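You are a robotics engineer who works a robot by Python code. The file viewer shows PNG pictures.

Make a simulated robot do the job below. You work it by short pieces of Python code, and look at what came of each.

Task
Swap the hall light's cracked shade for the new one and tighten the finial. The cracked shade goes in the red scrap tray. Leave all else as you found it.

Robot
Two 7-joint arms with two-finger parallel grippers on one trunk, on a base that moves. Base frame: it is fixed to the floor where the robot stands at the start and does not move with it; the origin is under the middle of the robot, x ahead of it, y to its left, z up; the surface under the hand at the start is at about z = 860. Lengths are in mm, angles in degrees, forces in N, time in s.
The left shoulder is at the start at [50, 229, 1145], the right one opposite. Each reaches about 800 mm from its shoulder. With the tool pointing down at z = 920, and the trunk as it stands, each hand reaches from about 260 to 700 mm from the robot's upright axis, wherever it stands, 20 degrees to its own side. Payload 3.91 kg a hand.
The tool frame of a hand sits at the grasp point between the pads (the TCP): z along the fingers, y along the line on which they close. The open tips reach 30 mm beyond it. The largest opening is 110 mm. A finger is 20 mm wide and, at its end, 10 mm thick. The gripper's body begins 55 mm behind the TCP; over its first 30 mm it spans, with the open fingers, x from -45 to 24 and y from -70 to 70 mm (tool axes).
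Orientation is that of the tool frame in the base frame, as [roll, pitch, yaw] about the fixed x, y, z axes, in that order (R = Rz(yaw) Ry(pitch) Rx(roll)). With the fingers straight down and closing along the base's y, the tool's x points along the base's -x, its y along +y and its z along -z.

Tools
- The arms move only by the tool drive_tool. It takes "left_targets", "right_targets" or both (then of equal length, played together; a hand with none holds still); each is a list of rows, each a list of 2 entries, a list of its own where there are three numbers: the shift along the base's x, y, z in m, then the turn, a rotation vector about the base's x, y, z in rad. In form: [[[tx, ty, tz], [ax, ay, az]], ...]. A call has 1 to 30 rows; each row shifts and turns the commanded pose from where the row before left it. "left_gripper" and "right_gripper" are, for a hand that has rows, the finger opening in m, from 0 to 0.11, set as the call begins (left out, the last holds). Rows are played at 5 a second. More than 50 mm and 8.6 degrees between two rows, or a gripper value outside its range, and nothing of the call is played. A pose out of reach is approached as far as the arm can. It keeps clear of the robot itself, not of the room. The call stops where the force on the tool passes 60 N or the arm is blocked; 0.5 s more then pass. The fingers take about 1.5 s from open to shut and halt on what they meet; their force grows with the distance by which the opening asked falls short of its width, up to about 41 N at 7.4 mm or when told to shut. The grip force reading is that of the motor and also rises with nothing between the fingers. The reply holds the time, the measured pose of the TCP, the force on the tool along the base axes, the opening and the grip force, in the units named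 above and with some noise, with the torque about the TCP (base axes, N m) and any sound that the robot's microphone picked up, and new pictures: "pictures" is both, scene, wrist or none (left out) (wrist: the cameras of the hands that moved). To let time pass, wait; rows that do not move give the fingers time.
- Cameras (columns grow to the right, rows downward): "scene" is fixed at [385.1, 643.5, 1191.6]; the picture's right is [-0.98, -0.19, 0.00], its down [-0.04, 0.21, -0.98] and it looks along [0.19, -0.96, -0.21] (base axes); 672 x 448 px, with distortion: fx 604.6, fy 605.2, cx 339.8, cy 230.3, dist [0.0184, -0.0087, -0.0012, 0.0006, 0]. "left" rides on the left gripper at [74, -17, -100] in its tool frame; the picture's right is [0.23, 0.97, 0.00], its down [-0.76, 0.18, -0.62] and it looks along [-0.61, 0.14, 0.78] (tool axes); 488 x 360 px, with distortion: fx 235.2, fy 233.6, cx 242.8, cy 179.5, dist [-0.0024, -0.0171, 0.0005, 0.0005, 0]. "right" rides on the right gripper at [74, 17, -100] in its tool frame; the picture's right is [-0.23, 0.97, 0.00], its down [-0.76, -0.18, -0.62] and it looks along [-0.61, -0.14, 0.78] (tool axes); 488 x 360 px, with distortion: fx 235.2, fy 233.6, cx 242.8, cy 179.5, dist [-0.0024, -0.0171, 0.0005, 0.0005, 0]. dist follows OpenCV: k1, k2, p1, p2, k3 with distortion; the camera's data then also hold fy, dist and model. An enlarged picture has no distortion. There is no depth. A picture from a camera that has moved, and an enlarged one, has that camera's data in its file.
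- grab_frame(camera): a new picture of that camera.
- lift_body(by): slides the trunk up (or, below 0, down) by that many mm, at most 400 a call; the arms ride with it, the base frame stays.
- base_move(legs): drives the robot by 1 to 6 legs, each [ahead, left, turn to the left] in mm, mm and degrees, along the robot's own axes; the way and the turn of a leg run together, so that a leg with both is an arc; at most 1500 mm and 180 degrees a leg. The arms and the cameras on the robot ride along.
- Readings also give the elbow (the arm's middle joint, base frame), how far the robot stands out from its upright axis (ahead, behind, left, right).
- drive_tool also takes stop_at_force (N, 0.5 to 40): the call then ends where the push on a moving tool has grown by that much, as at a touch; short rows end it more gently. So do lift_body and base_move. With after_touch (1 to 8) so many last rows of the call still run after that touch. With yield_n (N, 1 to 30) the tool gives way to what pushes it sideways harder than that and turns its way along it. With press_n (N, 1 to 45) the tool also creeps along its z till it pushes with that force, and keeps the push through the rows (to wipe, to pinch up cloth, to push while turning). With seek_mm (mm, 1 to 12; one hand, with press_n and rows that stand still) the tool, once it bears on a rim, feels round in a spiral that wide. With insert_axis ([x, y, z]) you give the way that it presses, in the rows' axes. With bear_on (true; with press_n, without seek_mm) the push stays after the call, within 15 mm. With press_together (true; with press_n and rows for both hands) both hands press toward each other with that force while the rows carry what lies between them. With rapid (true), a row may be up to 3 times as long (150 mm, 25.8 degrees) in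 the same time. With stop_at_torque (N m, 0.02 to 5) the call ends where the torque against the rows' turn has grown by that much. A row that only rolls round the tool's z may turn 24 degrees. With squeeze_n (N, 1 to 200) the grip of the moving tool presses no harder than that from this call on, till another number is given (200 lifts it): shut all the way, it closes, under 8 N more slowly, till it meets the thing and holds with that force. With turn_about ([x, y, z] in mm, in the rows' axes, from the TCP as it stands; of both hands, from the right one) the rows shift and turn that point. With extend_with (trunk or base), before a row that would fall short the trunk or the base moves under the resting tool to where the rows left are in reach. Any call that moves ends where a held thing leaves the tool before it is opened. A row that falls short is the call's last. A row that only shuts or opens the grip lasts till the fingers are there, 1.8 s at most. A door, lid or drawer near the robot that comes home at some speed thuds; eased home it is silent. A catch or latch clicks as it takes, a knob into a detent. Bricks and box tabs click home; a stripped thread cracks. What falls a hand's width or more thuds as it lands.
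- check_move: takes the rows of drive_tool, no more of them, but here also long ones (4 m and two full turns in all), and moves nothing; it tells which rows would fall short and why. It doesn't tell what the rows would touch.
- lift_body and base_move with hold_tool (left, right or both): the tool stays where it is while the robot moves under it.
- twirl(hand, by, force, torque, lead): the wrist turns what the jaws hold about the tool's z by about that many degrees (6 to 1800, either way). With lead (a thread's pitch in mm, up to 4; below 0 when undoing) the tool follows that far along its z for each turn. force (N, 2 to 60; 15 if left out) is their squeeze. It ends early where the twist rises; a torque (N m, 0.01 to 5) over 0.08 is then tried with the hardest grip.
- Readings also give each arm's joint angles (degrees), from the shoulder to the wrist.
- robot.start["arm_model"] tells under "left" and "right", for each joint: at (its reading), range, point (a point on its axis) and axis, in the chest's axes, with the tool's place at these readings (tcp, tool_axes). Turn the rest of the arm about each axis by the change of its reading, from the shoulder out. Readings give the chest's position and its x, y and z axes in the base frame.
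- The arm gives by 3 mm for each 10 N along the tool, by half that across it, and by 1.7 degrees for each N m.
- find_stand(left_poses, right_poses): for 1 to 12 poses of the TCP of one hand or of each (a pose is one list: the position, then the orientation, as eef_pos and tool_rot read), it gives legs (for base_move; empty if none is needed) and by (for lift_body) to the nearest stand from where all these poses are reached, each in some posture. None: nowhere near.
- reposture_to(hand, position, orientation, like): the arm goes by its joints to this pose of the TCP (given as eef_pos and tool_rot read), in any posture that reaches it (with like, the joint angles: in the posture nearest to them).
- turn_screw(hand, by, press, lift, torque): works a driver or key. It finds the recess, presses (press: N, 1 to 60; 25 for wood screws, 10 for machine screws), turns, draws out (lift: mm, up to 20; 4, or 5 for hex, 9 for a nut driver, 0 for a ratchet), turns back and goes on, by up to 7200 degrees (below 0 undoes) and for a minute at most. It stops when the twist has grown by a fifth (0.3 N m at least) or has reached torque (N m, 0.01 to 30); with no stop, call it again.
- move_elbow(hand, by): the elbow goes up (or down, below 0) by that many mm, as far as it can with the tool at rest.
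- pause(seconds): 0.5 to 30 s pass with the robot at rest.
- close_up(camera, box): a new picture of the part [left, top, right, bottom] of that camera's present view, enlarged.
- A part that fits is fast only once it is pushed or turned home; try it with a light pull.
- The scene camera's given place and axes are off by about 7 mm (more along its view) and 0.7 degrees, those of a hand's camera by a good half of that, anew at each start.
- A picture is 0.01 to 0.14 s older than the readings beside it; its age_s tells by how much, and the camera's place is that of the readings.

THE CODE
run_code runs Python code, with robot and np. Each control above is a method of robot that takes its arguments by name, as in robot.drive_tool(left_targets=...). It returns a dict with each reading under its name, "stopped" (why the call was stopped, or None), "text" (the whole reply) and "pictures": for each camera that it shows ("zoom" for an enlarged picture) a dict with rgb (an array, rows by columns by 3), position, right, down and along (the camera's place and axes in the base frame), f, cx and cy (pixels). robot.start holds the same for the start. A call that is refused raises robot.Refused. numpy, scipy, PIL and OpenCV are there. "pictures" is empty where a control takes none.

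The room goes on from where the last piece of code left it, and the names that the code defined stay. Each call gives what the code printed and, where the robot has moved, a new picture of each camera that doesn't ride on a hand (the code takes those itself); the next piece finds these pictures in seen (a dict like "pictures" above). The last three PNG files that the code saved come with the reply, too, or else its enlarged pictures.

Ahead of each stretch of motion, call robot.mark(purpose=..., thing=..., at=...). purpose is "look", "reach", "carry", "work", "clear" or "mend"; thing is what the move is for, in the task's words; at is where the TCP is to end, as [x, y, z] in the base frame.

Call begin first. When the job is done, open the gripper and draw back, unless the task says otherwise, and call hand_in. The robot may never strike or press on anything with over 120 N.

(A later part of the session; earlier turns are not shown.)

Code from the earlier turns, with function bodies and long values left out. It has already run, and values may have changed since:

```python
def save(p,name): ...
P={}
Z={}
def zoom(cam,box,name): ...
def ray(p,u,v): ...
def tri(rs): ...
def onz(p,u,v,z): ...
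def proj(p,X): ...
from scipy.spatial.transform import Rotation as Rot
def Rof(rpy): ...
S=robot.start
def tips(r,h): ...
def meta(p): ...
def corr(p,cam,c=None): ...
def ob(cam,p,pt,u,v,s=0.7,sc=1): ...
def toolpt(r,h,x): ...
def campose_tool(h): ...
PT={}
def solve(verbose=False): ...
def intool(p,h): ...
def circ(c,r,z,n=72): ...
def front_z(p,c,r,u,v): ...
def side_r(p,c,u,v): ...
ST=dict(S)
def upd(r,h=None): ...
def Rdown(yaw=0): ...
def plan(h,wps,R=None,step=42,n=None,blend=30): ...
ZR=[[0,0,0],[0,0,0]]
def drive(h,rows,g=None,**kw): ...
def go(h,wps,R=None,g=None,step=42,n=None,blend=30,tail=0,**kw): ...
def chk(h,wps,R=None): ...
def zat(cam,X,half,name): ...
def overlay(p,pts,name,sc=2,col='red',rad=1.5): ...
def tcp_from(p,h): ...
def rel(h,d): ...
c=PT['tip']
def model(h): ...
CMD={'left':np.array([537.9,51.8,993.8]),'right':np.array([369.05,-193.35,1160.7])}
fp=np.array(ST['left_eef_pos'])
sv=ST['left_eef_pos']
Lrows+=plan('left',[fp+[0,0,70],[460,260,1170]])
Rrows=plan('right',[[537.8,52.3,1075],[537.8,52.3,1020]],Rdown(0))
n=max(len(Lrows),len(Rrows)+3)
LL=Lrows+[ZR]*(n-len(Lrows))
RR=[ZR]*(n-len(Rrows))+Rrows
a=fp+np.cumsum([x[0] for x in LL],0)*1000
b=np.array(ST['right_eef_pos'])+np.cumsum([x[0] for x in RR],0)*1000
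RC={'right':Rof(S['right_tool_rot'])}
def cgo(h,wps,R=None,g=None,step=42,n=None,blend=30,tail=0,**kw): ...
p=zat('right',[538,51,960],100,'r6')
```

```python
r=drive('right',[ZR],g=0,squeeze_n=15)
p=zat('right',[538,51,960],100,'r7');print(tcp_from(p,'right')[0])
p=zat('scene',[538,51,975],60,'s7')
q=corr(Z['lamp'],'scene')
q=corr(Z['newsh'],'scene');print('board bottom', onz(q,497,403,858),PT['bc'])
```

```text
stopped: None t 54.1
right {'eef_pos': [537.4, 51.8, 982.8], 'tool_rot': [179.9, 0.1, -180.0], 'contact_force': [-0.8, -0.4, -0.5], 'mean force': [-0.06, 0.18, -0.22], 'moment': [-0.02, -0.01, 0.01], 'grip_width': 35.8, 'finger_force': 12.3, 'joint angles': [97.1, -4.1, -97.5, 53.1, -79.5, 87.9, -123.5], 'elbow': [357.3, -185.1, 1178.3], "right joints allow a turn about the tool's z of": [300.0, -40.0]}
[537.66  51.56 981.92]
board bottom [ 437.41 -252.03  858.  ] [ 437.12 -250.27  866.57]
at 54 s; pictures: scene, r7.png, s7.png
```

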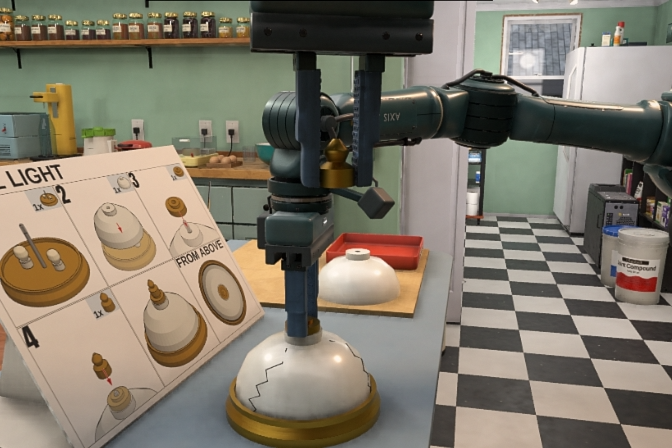

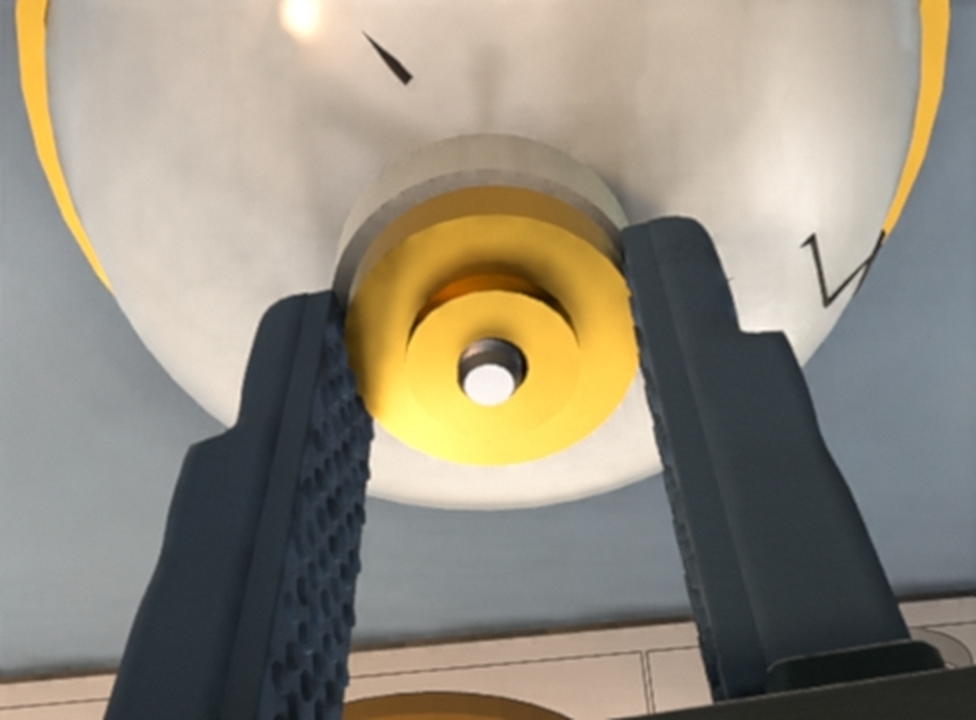

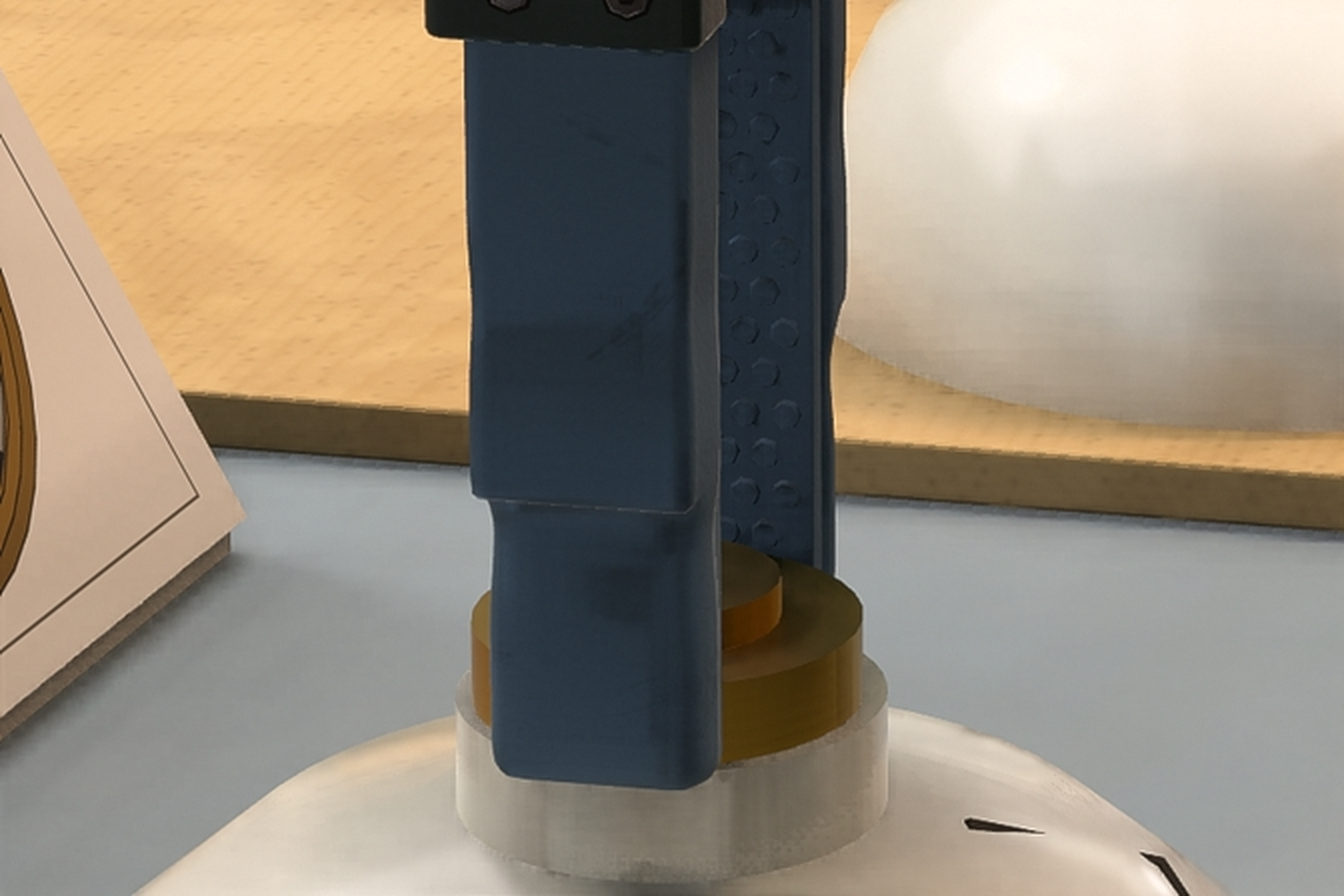

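```python
def crows(h,wps,R=None,step=42,n=None,blend=30):
    sv=ST[h+'_eef_pos'],ST[h+'_tool_rot']
    ST[h+'_eef_pos']=list(CMD[h]);ST[h+'_tool_rot']=list(Rot.from_matrix(RC[h]).as_euler('xyz',degrees=True))
    rows=plan(h,wps,R,step,n,blend);ST[h+'_eef_pos'],ST[h+'_tool_rot']=sv
    CMD[h]=np.array(wps[-1],float)
    if R is not None: RC[h]=R
    return rows
def zrows(h,dz):
    CMD[h]=CMD[h]+[0,0,sum(dz)]
    return [[[0,0,d/1000],[0,0,0]] for d in dz]
robot.mark(purpose='carry',thing='cap under the finial',at=[525,-125,889])
rows=zrows('right',[4,8,12])+crows('right',[[537.4,51.9,1020],[525,-125,1005],[525,-125,896]],blend=45)
r=drive('right',rows)
if not r['stopped']:
    r=drive('right',zrows('right',[-2]*2+[-1]*7),stop_at_force=3)
p=zat('right',np.array(ST['right_eef_pos'])-[0,0,22],100,'r8');print(tcp_from(p,'right')[0])
p=zat('scene',[525,-125,875],60,'s8')
```

```text
stopped: None t 56.9
right {'eef_pos': [525.7, -125.1, 895.7], 'tool_rot': [179.9, 0.0, -180.0], 'contact_force': [-0.5, -0.1, -0.8], 'moment': [-0.01, -0.04, 0.0], 'grip_width': 35.8, 'finger_force': 11.9, 'joint angles': [91.0, 26.5, -102.6, 80.8, -87.0, 78.3, -126.2], 'elbow': [336.1, -352.3, 1145.9], "right joints allow a turn about the tool's z of": [300.0, -40.0]}
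stopped: stopped in row 7 (right hand): the force on the tool changed by as much as was asked; the commanded pose now lies on the row's line, as far along as the tool got t 58.8
right {'eef_pos': [524.7, -124.3, 890.8], 'tool_rot': [179.9, 0.1, -180.0], 'contact_force': [-0.3, -0.4, 0.3], 'moment': [-0.02, -0.01, 0.03], 'grip_width': 36.0, 'finger_force': 11.8, 'joint angles': [90.6, 26.4, -102.8, 80.6, -87.4, 77.8, -126.1], 'elbow': [335.5, -350.5, 1144.0], "right joints allow a turn about the tool's z of": [300.0, -40.0]}
{'stopped in row 7 (right hand)': "the force on the tool changed by as much as was asked; the commanded pose now lies on the row's line, as far along as the tool got"}
[ 525.59 -124.97  889.68]
at 59 s; pictures: scene, r8.png, s8.png
```

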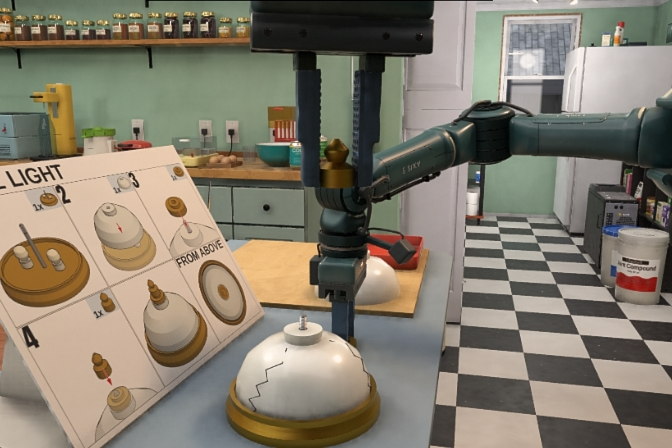

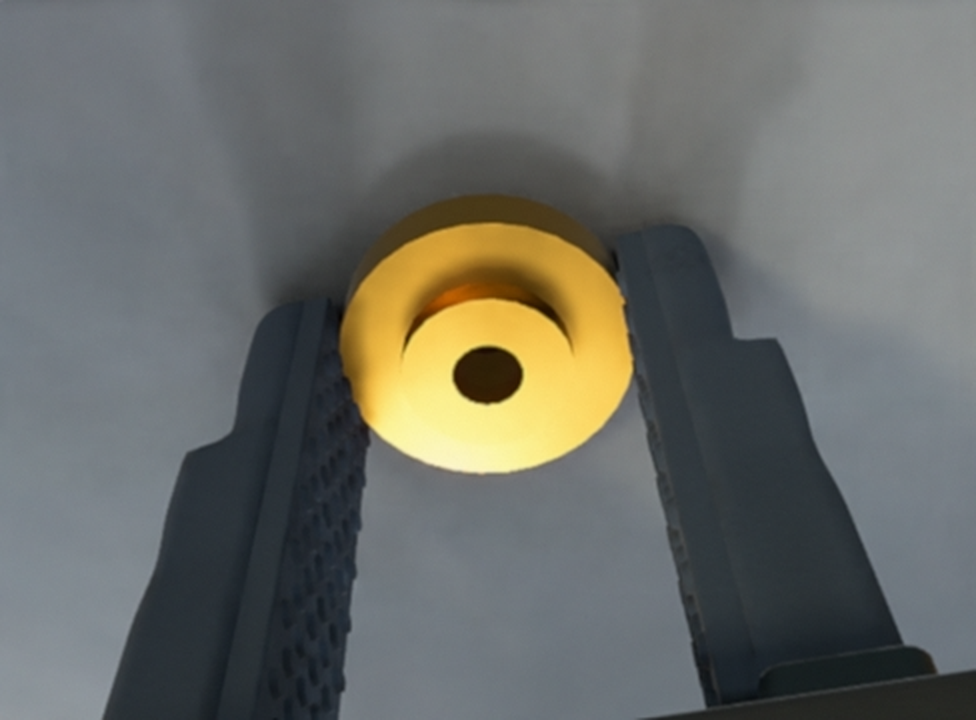

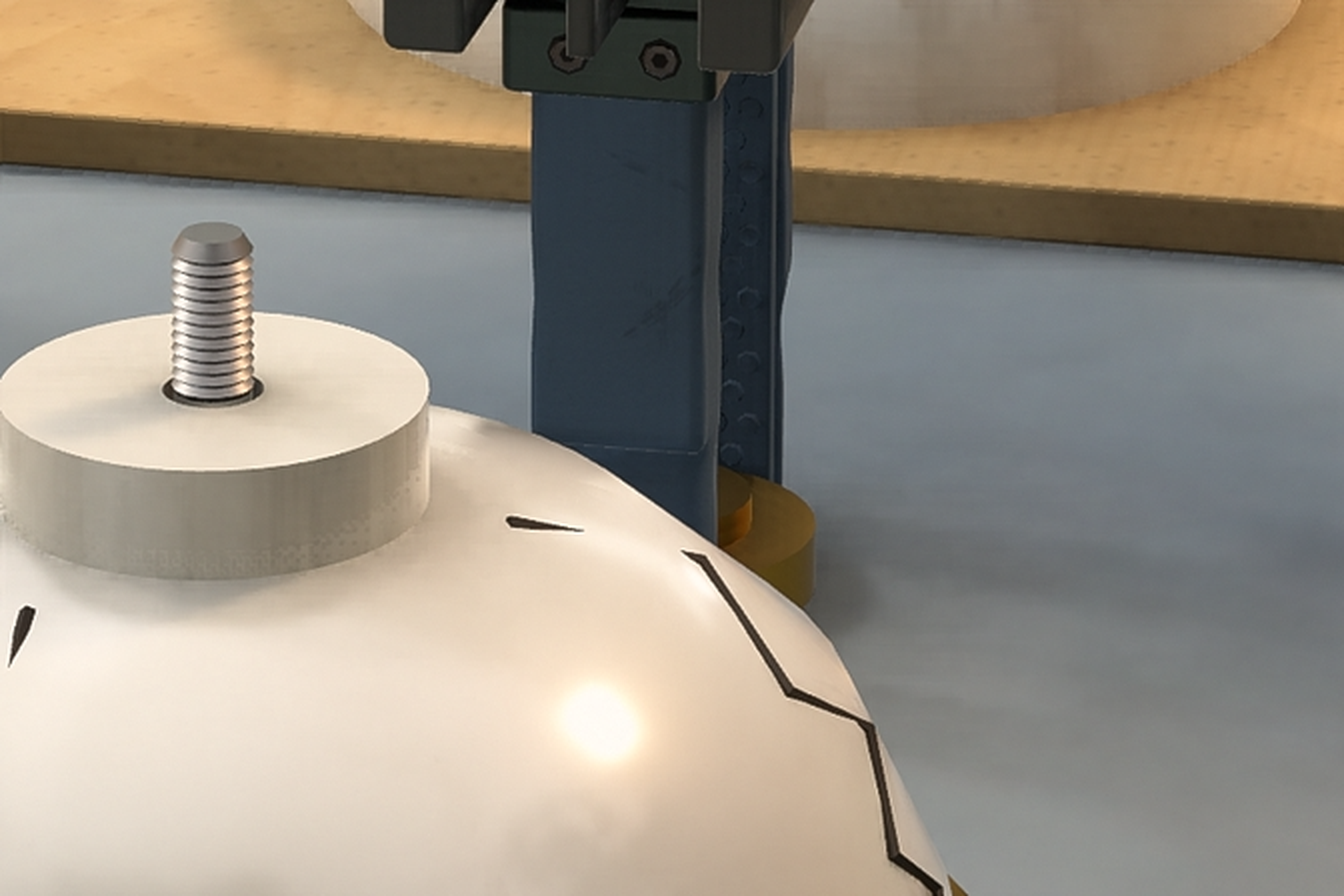

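```python
CMD['right']=np.array([525,-125,890.])
robot.mark(purpose='clear',thing='cap under the finial',at=[525,-125,890])
r=drive('right',[ZR],g=58)
p=zat('right',np.array(ST['right_eef_pos'])-[0,0,22],100,'r9')
robot.mark(purpose='reach',thing='cracked shade',at=[537,51,971])
r=cgo('right',[[525,-125,1005],[537.4,51.4,1040],[537.4,51.4,971.5]],blend=45)
p=zat('right',[538,51,950],100,'r10');print(tcp_from(p,'right')[0])
p=zat('scene',[538,51,960],60,'s10');overlay(corr(p,'scene'),np.vstack([circ(c,21,939.5,24),tips(ST,'right')]),'s10')
```

```text
stopped: None t 59.3
right {'eef_pos': [525.1, -123.3, 890.2], 'tool_rot': [179.9, 0.1, -180.0], 'contact_force': [-0.8, 0.1, 0.9], 'mean force': [-0.05, 0.15, -0.07], 'moment': [0.01, -0.01, -0.02], 'grip_width': 57.9, 'finger_force': 0.1, 'joint angles': [90.6, 26.5, -102.8, 80.8, -87.5, 77.8, -126.1], 'elbow': [337.3, -348.6, 1144.1], "right joints allow a turn about the tool's z of": [300.0, -40.0]}
stopped: None t 61.7
right {'eef_pos': [536.7, 51.4, 971.5], 'tool_rot': [-180.0, 0.0, -180.0], 'contact_force': [0.2, -0.4, -0.5], 'moment': [0.0, 0.01, -0.02], 'grip_width': 57.9, 'finger_force': 0.1, 'joint angles': [95.3, -3.8, -96.6, 53.7, -81.6, 87.7, -123.1], 'elbow': [355.9, -182.7, 1172.0], "right joints allow a turn about the tool's z of": [300.0, -50.0]}
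[537.22  52.17 969.47]
at 62 s; pictures: scene, r9.png, r10.png, s10.png
```

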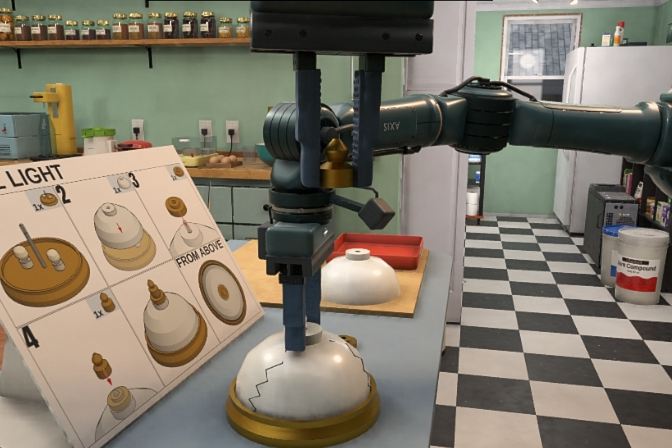

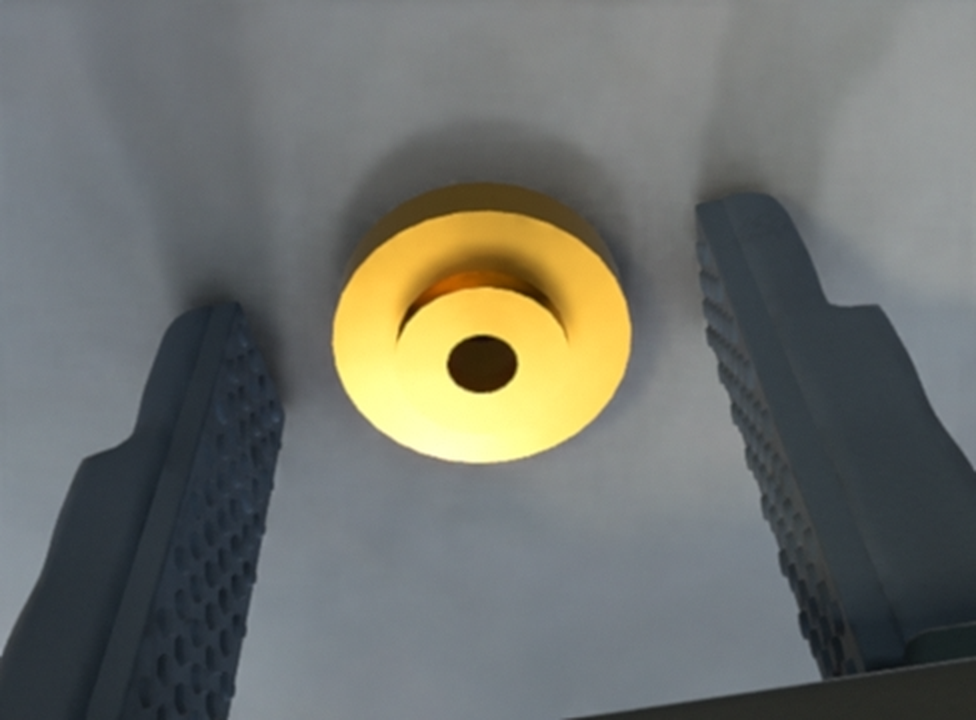

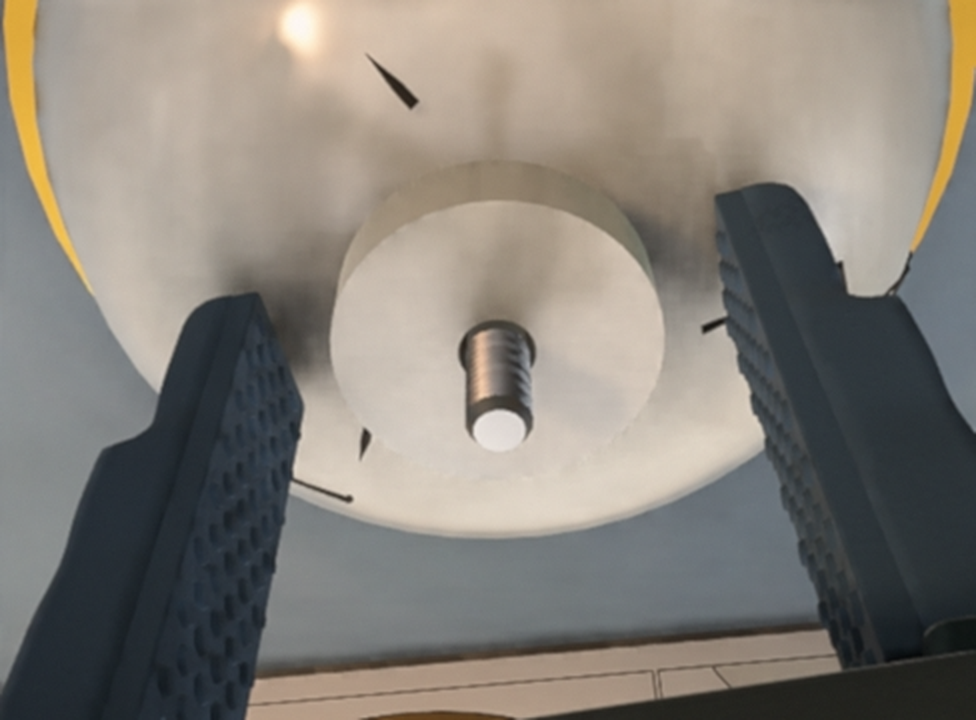

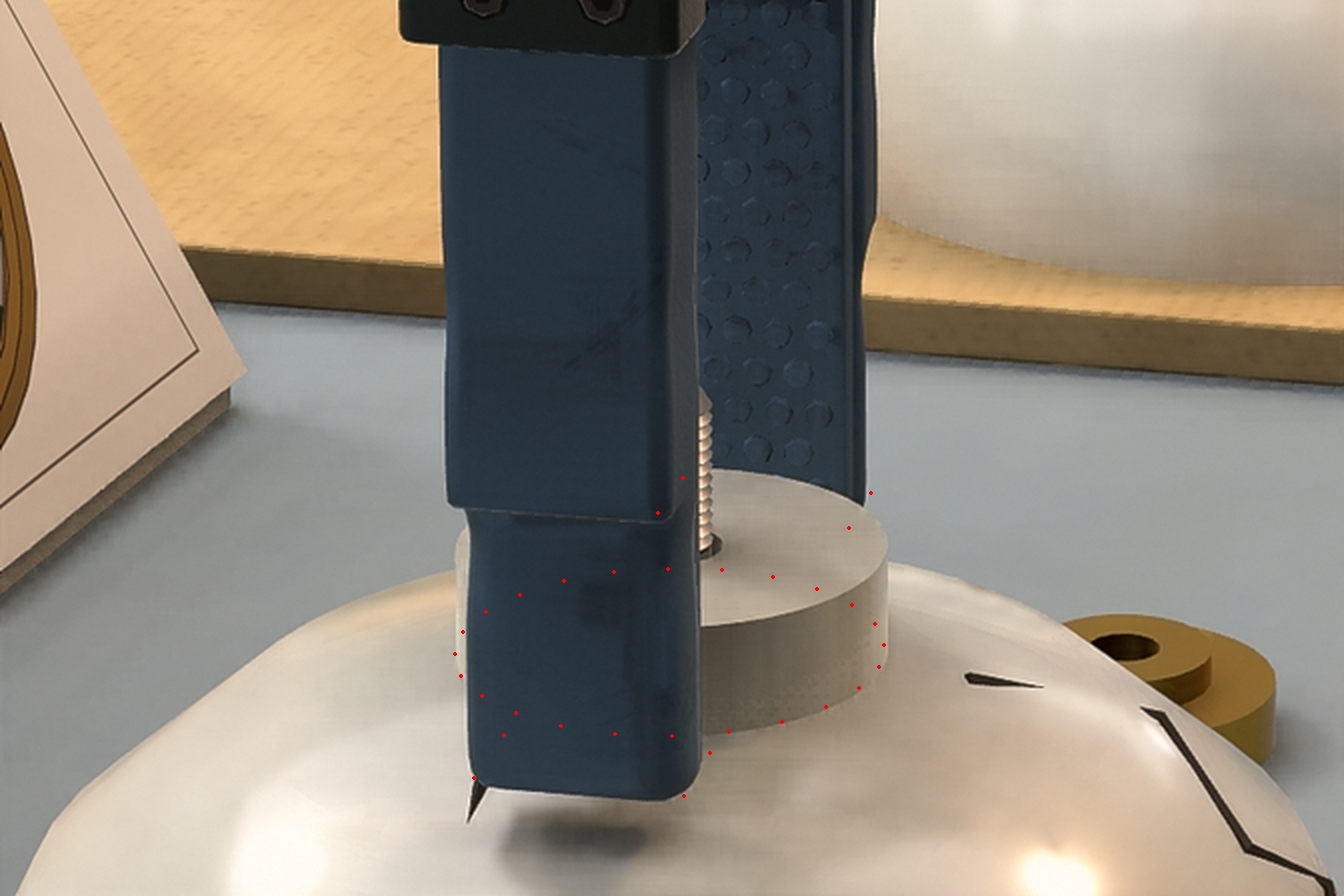

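```python
r=drive('right',[ZR],g=0,squeeze_n=25)
p=zat('right',[538,51,950],100,'r11');print(tcp_from(p,'right')[0])
def rect(cx,cy,a,b,z,yaw=0,n=12):
    t=np.linspace(-1,1,n);Q=np.vstack([np.c_[t*a,np.full(n,s*b)] for s in(1,-1)]+[np.c_[np.full(n,s*a),t*b] for s in(1,-1)])
    y=np.radians(yaw);Q=Q@np.array([[np.cos(y),np.sin(y)],[-np.sin(y),np.cos(y)]])
    return np.c_[Q+[cx,cy],np.full(len(Q),z)]
qs=corr(Z['newsh'],'scene');qr=corr(P['right'],'right')
for u,v in[(305,445),(45,510),(218,695),(380,565),(150,482)]: print(onz(qr,u/3,v/3,895))
for u,v in[(516,175),(537,99),(232,84),(169,156)]: print(onz(qs,u,v,895))
T=rect(537,-577,93,93,895,-1)
overlay(qs,T,'t1',col='blue');overlay(qr,T,'t2',3,col='blue')
```

```text
stopped: None t 62.9
right {'eef_pos': [537.0, 51.5, 972.5], 'tool_rot': [-180.0, 0.1, -180.0], 'contact_force': [0.0, 0.7, 0.1], 'mean force': [0.0, 0.03, 0.14], 'moment': [0.02, 0.0, -0.05], 'grip_width': 40.7, 'finger_force': 23.6, 'joint angles': [95.3, -3.8, -96.6, 53.6, -81.6, 87.7, -123.1], 'elbow': [355.9, -182.7, 1172.0], "right joints allow a turn about the tool's z of": [300.0, -50.0]}
[536.55  51.77 971.  ]
[ 442.76 -468.72  895.  ]
[ 445.07 -661.64  895.  ]
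[ 630.31 -671.68  895.  ]
[ 537.65 -474.37  895.  ]
[ 443.31 -578.22  895.  ]
[ 446.59 -489.36  895.  ]
[ 446.12 -668.64  895.  ]
[ 631.26 -668.25  895.  ]
[ 631.23 -488.51  895.  ]
at 63 s; pictures: scene, r11.png, t1.png, t2.png
```

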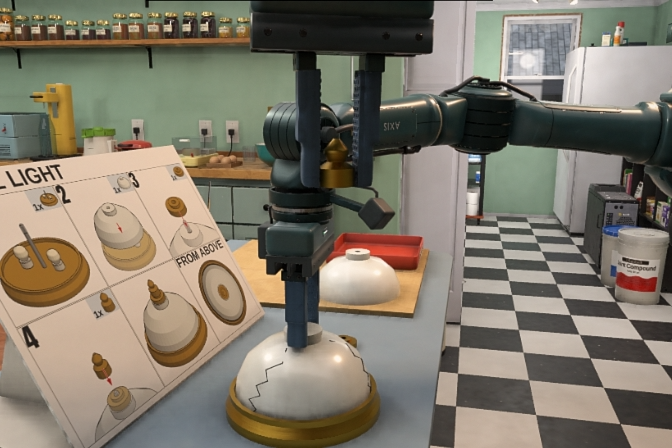

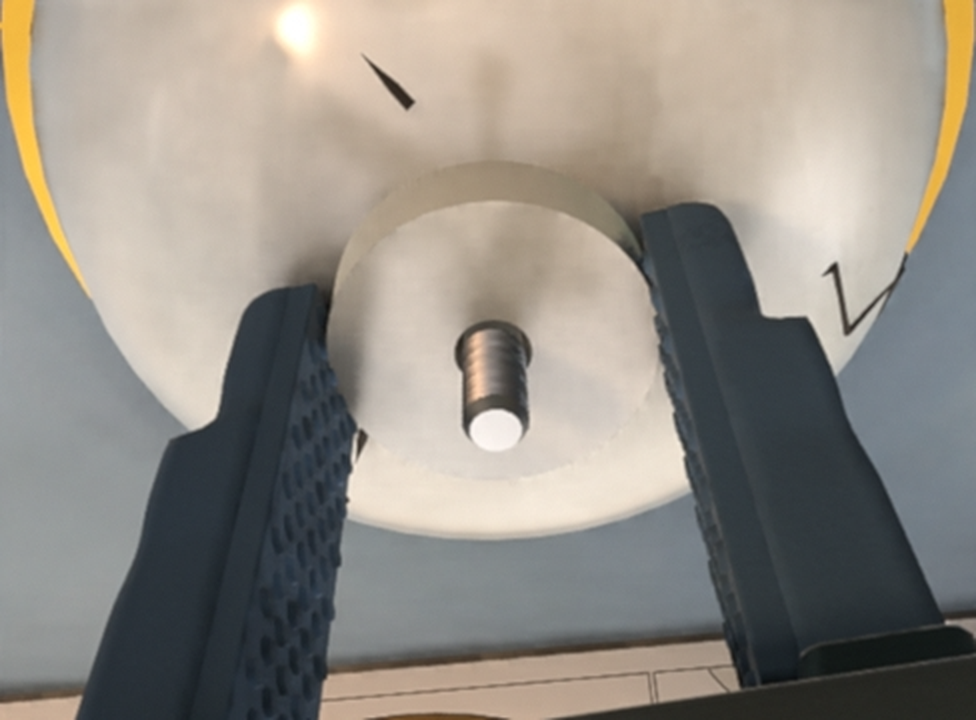

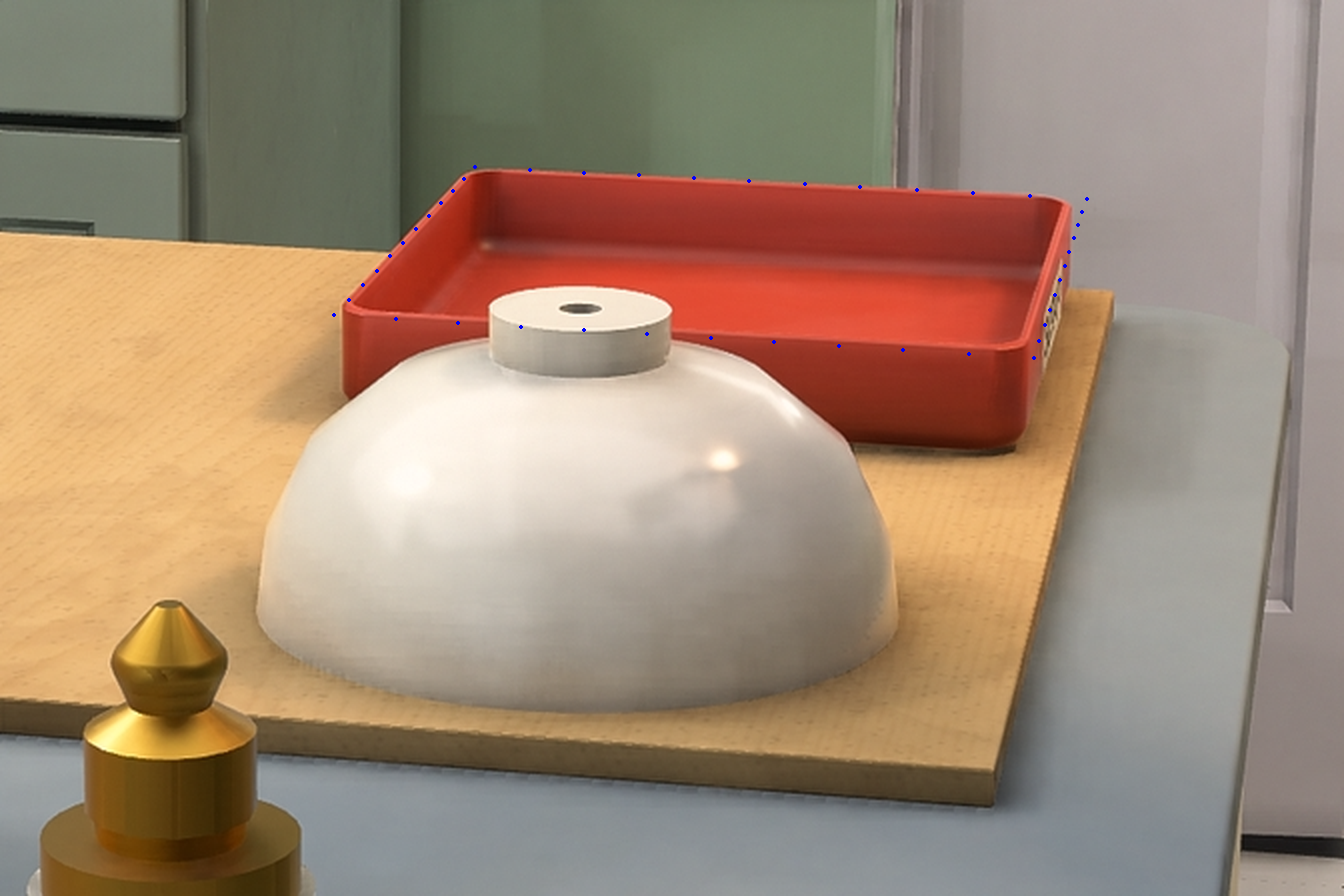

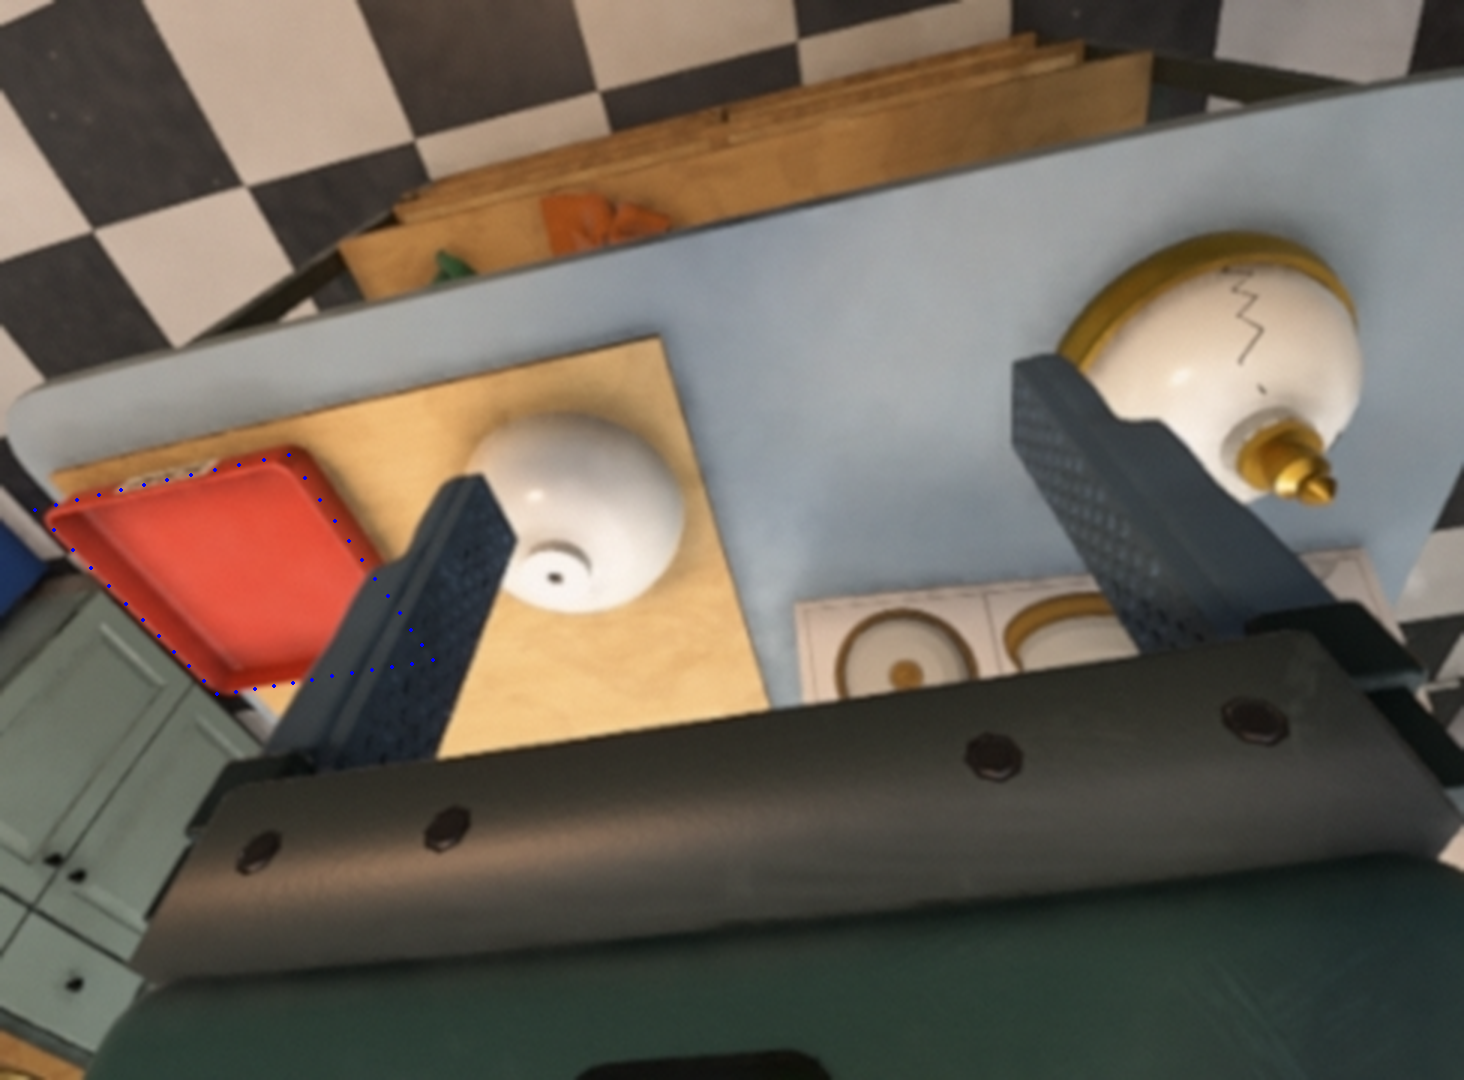

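```python
zat('scene',[538,51,960],60,'s11');SH=dict(ST)
robot.mark(purpose='carry',thing='cracked shade',at=[536,-570,961])
rows=zrows('right',[4,10,16,24])+crows('right',[[537.4,51.4,1105],[536,-570,1065],[536,-570,1005]],Rdown(-40),blend=32,step=46)
print(len(rows));t=robot.check_move(right_targets=rows)['text'];print(t)
if t.startswith('every'):
    r=drive('right',rows)
    p=robot.grab_frame(camera='right')['pictures']['right'];Z['r12']=p
    T=np.vstack([rect(537,-570,93,93,897,0),circ(np.array(ST['right_eef_pos']),75,869)])
    overlay(corr(p,'right'),T,'r12',3,col='blue')
    p=zat('scene',[537,-570,920],80,'s12');overlay(corr(p,'scene'),T,'s12',col='blue')
    p=zat('scene',[538,51,915],110,'s12b')
```

```text
23
every row is in reach
stopped: None t 67.9
right {'eef_pos': [535.9, -568.9, 1006.1], 'tool_rot': [-179.8, -0.2, 140.4], 'contact_force': [0.4, -0.3, -0.9], 'moment': [0.0, -0.04, -0.01], 'grip_width': 40.7, 'finger_force': 23.0, 'joint angles': [98.3, 51.1, -97.0, 33.2, -86.7, 94.2, -158.5], 'elbow': [257.8, -458.8, 1174.5], "right joints allow a turn about the tool's z of": [330.0, -10.0]}
at 68 s; pictures: scene, r12.png, s12.png, s12b.png
```

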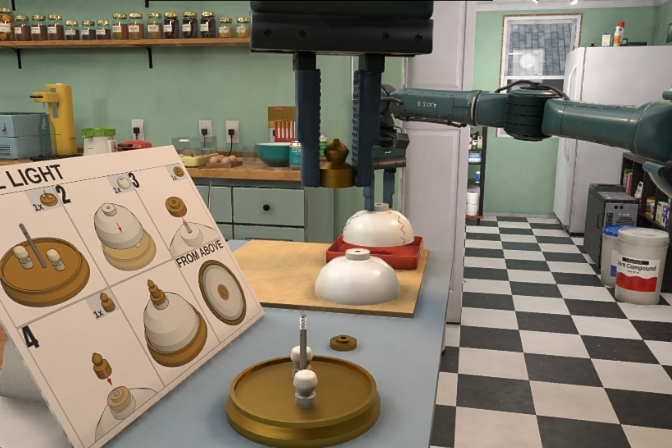

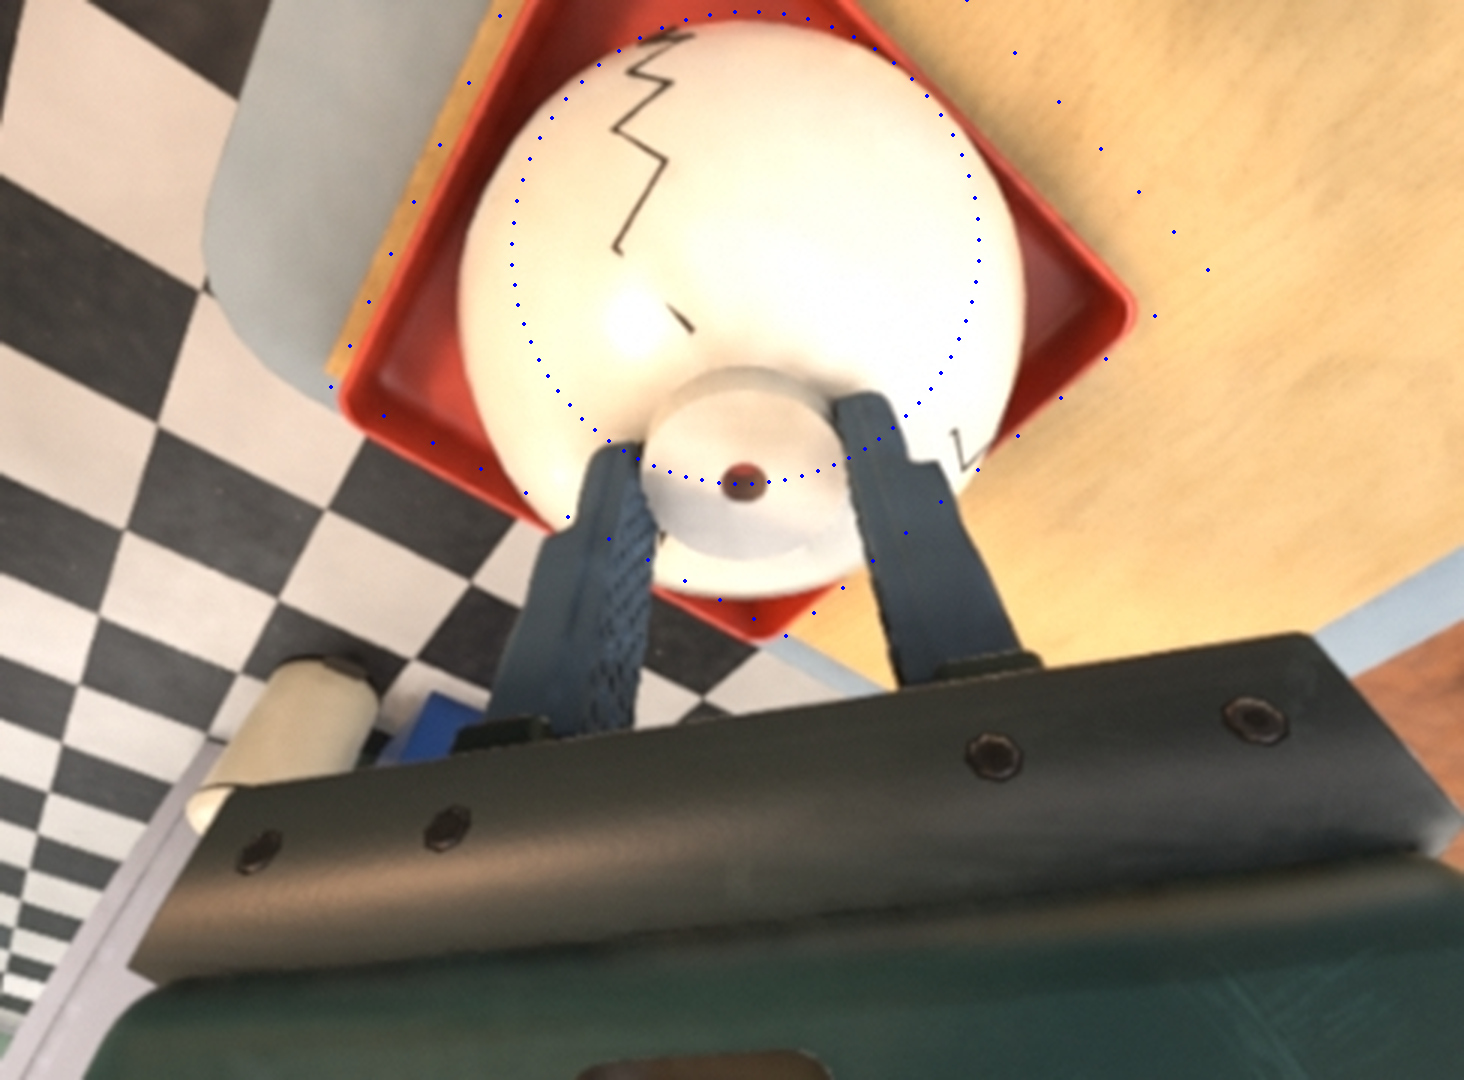

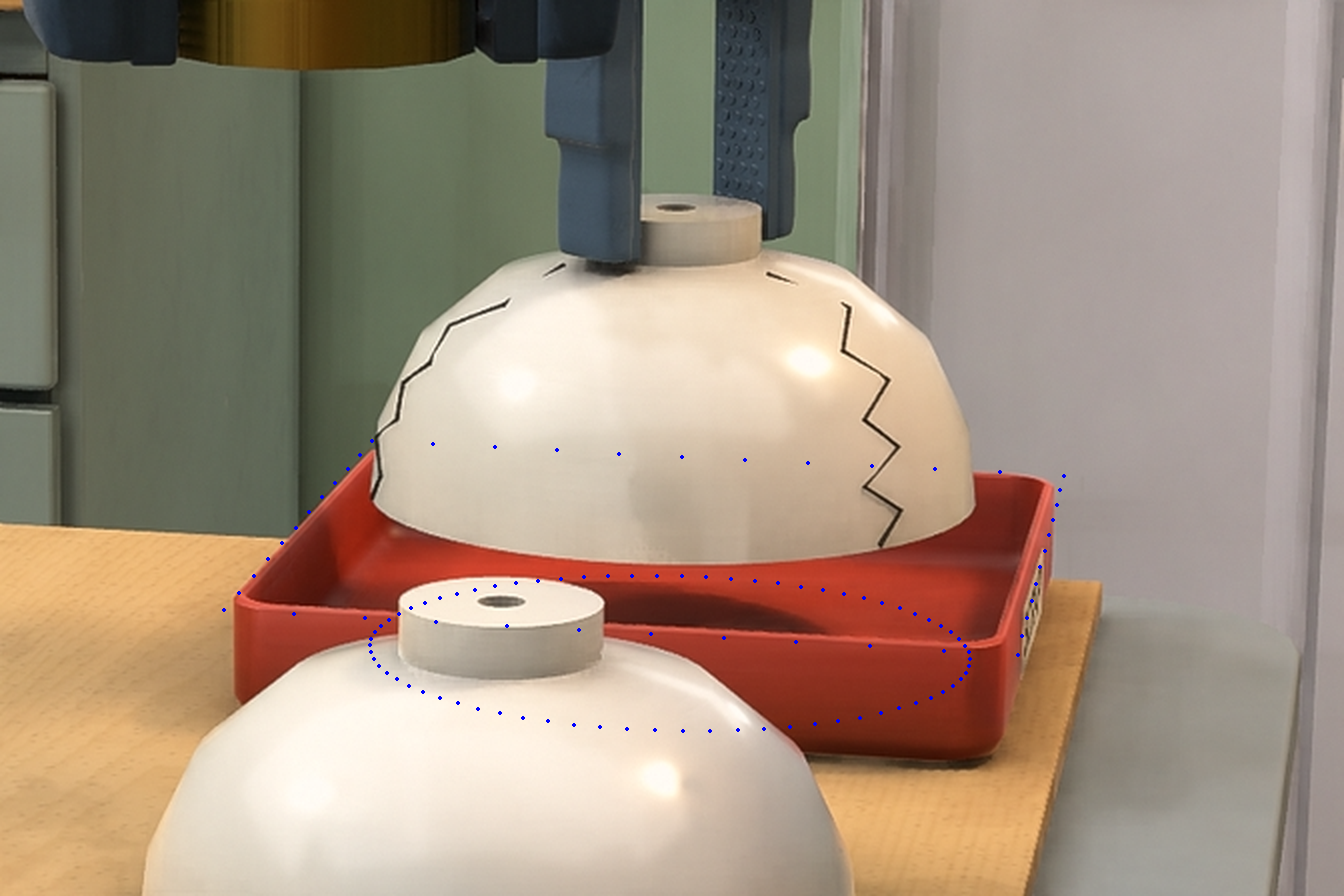

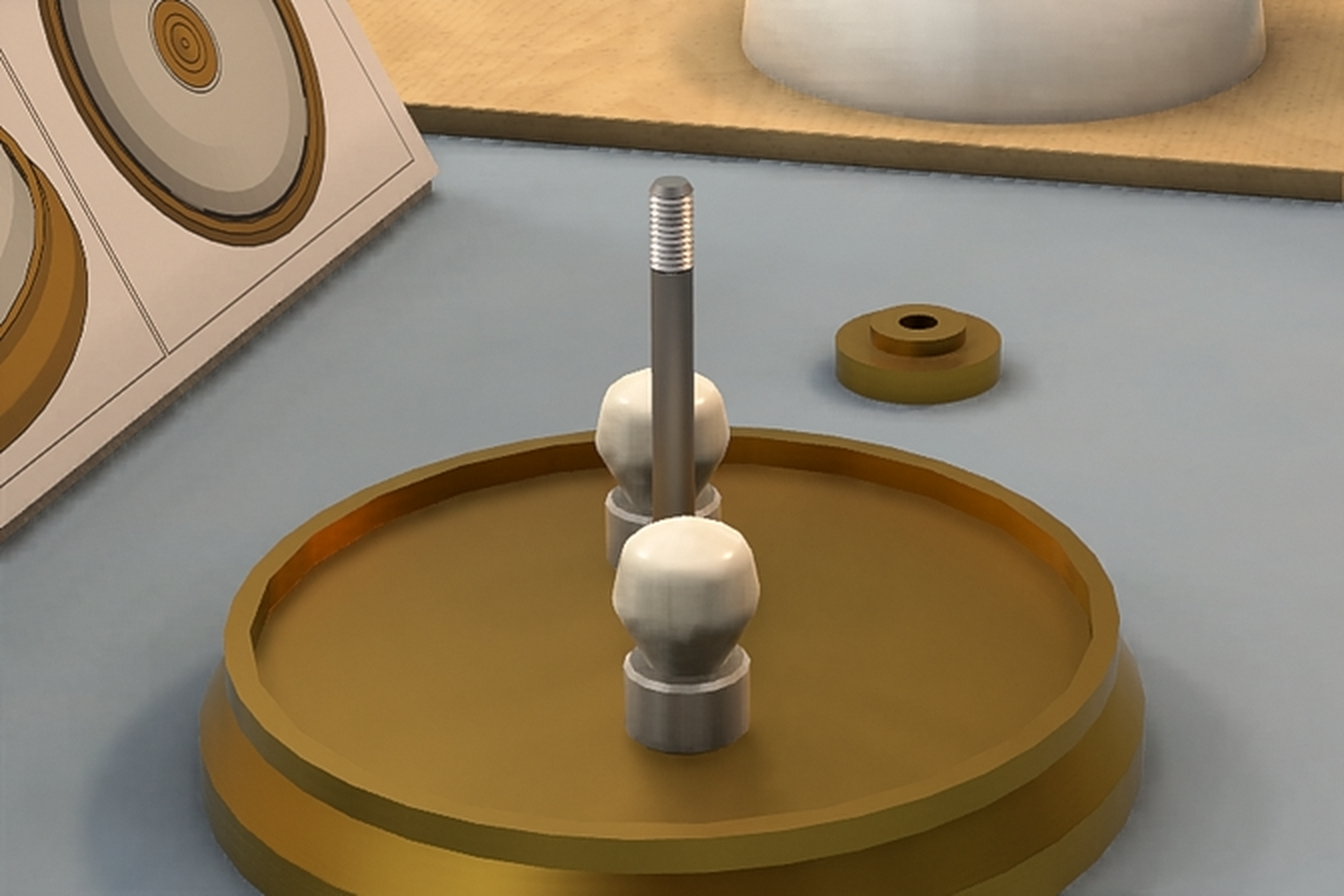

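```python
q=corr(Z['r12'],'right')
for z in (890,893,896):
    print(z,[onz(q,(u+.5)/3-.5,(v+.5)/3-.5,z)[:2].round(1).tolist() for u,v in[(525,5),(345,380),(360,431),(735,634),(790,629),(1120,337),(1127,285),(860,3)]])
qs=corr(Z['s12'],'scene')
for z in (890,893,896): print(z,[onz(qs,u/2,v/2,z)[:2].round(1).tolist() for u,v in[(900,645),(1000,473),(1030,560),(300,527)]])
print(tcp_from(Z['r12'],'right')[0])
```

```text
890 [[446.5, -540.3], [445.3, -663.2], [455.8, -678.9], [616.7, -680.4], [633.4, -664.0], [632.2, -503.9], [619.8, -493.1], [510.1, -491.8]]
893 [[447.0, -539.8], [445.9, -661.1], [456.2, -676.5], [614.9, -677.9], [631.3, -661.8], [630.1, -504.0], [617.9, -493.3], [509.8, -492.1]]
896 [[447.5, -539.4], [446.5, -658.9], [456.6, -674.1], [613.0, -675.5], [629.2, -659.6], [628.0, -504.1], [616.0, -493.6], [509.4, -492.3]]
890 [[473.2, -505.6], [462.5, -692.2], [448.4, -595.8], [634.7, -589.9]]
893 [[472.3, -494.3], [461.8, -679.0], [447.8, -583.6], [632.3, -577.8]]
896 [[471.4, -483.0], [461.0, -665.9], [447.1, -571.5], [629.8, -565.7]]
[ 534.03 -570.31 1003.11]
at 68 s; pictures: none, as the robot has not moved
```

```python
robot.mark(purpose='carry',thing='cracked shade',at=[539,-584,962])
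r=cgo('right',[[539,-584,997],[539,-584,972]],step=15,blend=10)
if not r['stopped'] and abs(ST['right_contact_force'][2])<4:
    r=drive('right',zrows('right',[-2]*9),stop_at_force=3)
p=robot.grab_frame(camera='right')['pictures']['right'];Z['r13']=p;print(tcp_from(p,'right')[0])
overlay(p,[[0,0,0]],'r13',2)
p=zat('scene',[537,-570,920],80,'s13')
```

```text
stopped: None t 69.1
right {'eef_pos': [538.1, -583.6, 973.0], 'tool_rot': [-179.9, -0.2, 139.9], 'contact_force': [0.5, 0.1, -3.4], 'moment': [-0.03, 0.0, 0.02], 'grip_width': 40.7, 'finger_force': 23.7, 'joint angles': [93.6, 47.9, -96.4, 24.4, -85.7, 90.9, -163.5], 'elbow': [273.4, -447.9, 1158.4], "right joints allow a turn about the tool's z of": [330.0, -10.0]}
stopped: stopped in row 7 (right hand): the force on the tool changed by as much as was asked; the commanded pose now lies on the row's line, as far along as the tool got t 70.9
right {'eef_pos': [538.5, -584.2, 965.8], 'tool_rot': [-179.9, -0.2, 139.9], 'contact_force': [-0.1, 0.9, -3.0], 'moment': [0.01, -0.02, -0.02], 'grip_width': 40.7, 'finger_force': 23.5, 'joint angles': [92.7, 47.9, -96.2, 24.4, -85.5, 90.2, -163.4], 'elbow': [273.1, -444.8, 1152.4], "right joints allow a turn about the tool's z of": [330.0, -10.0]}
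{'stopped in row 7 (right hand)': "the force on the tool changed by as much as was asked; the commanded pose now lies on the row's line, as far along as the tool got"}
[ 537.56 -582.97  965.24]
at 71 s; pictures: scene, r13.png, s13.png
```

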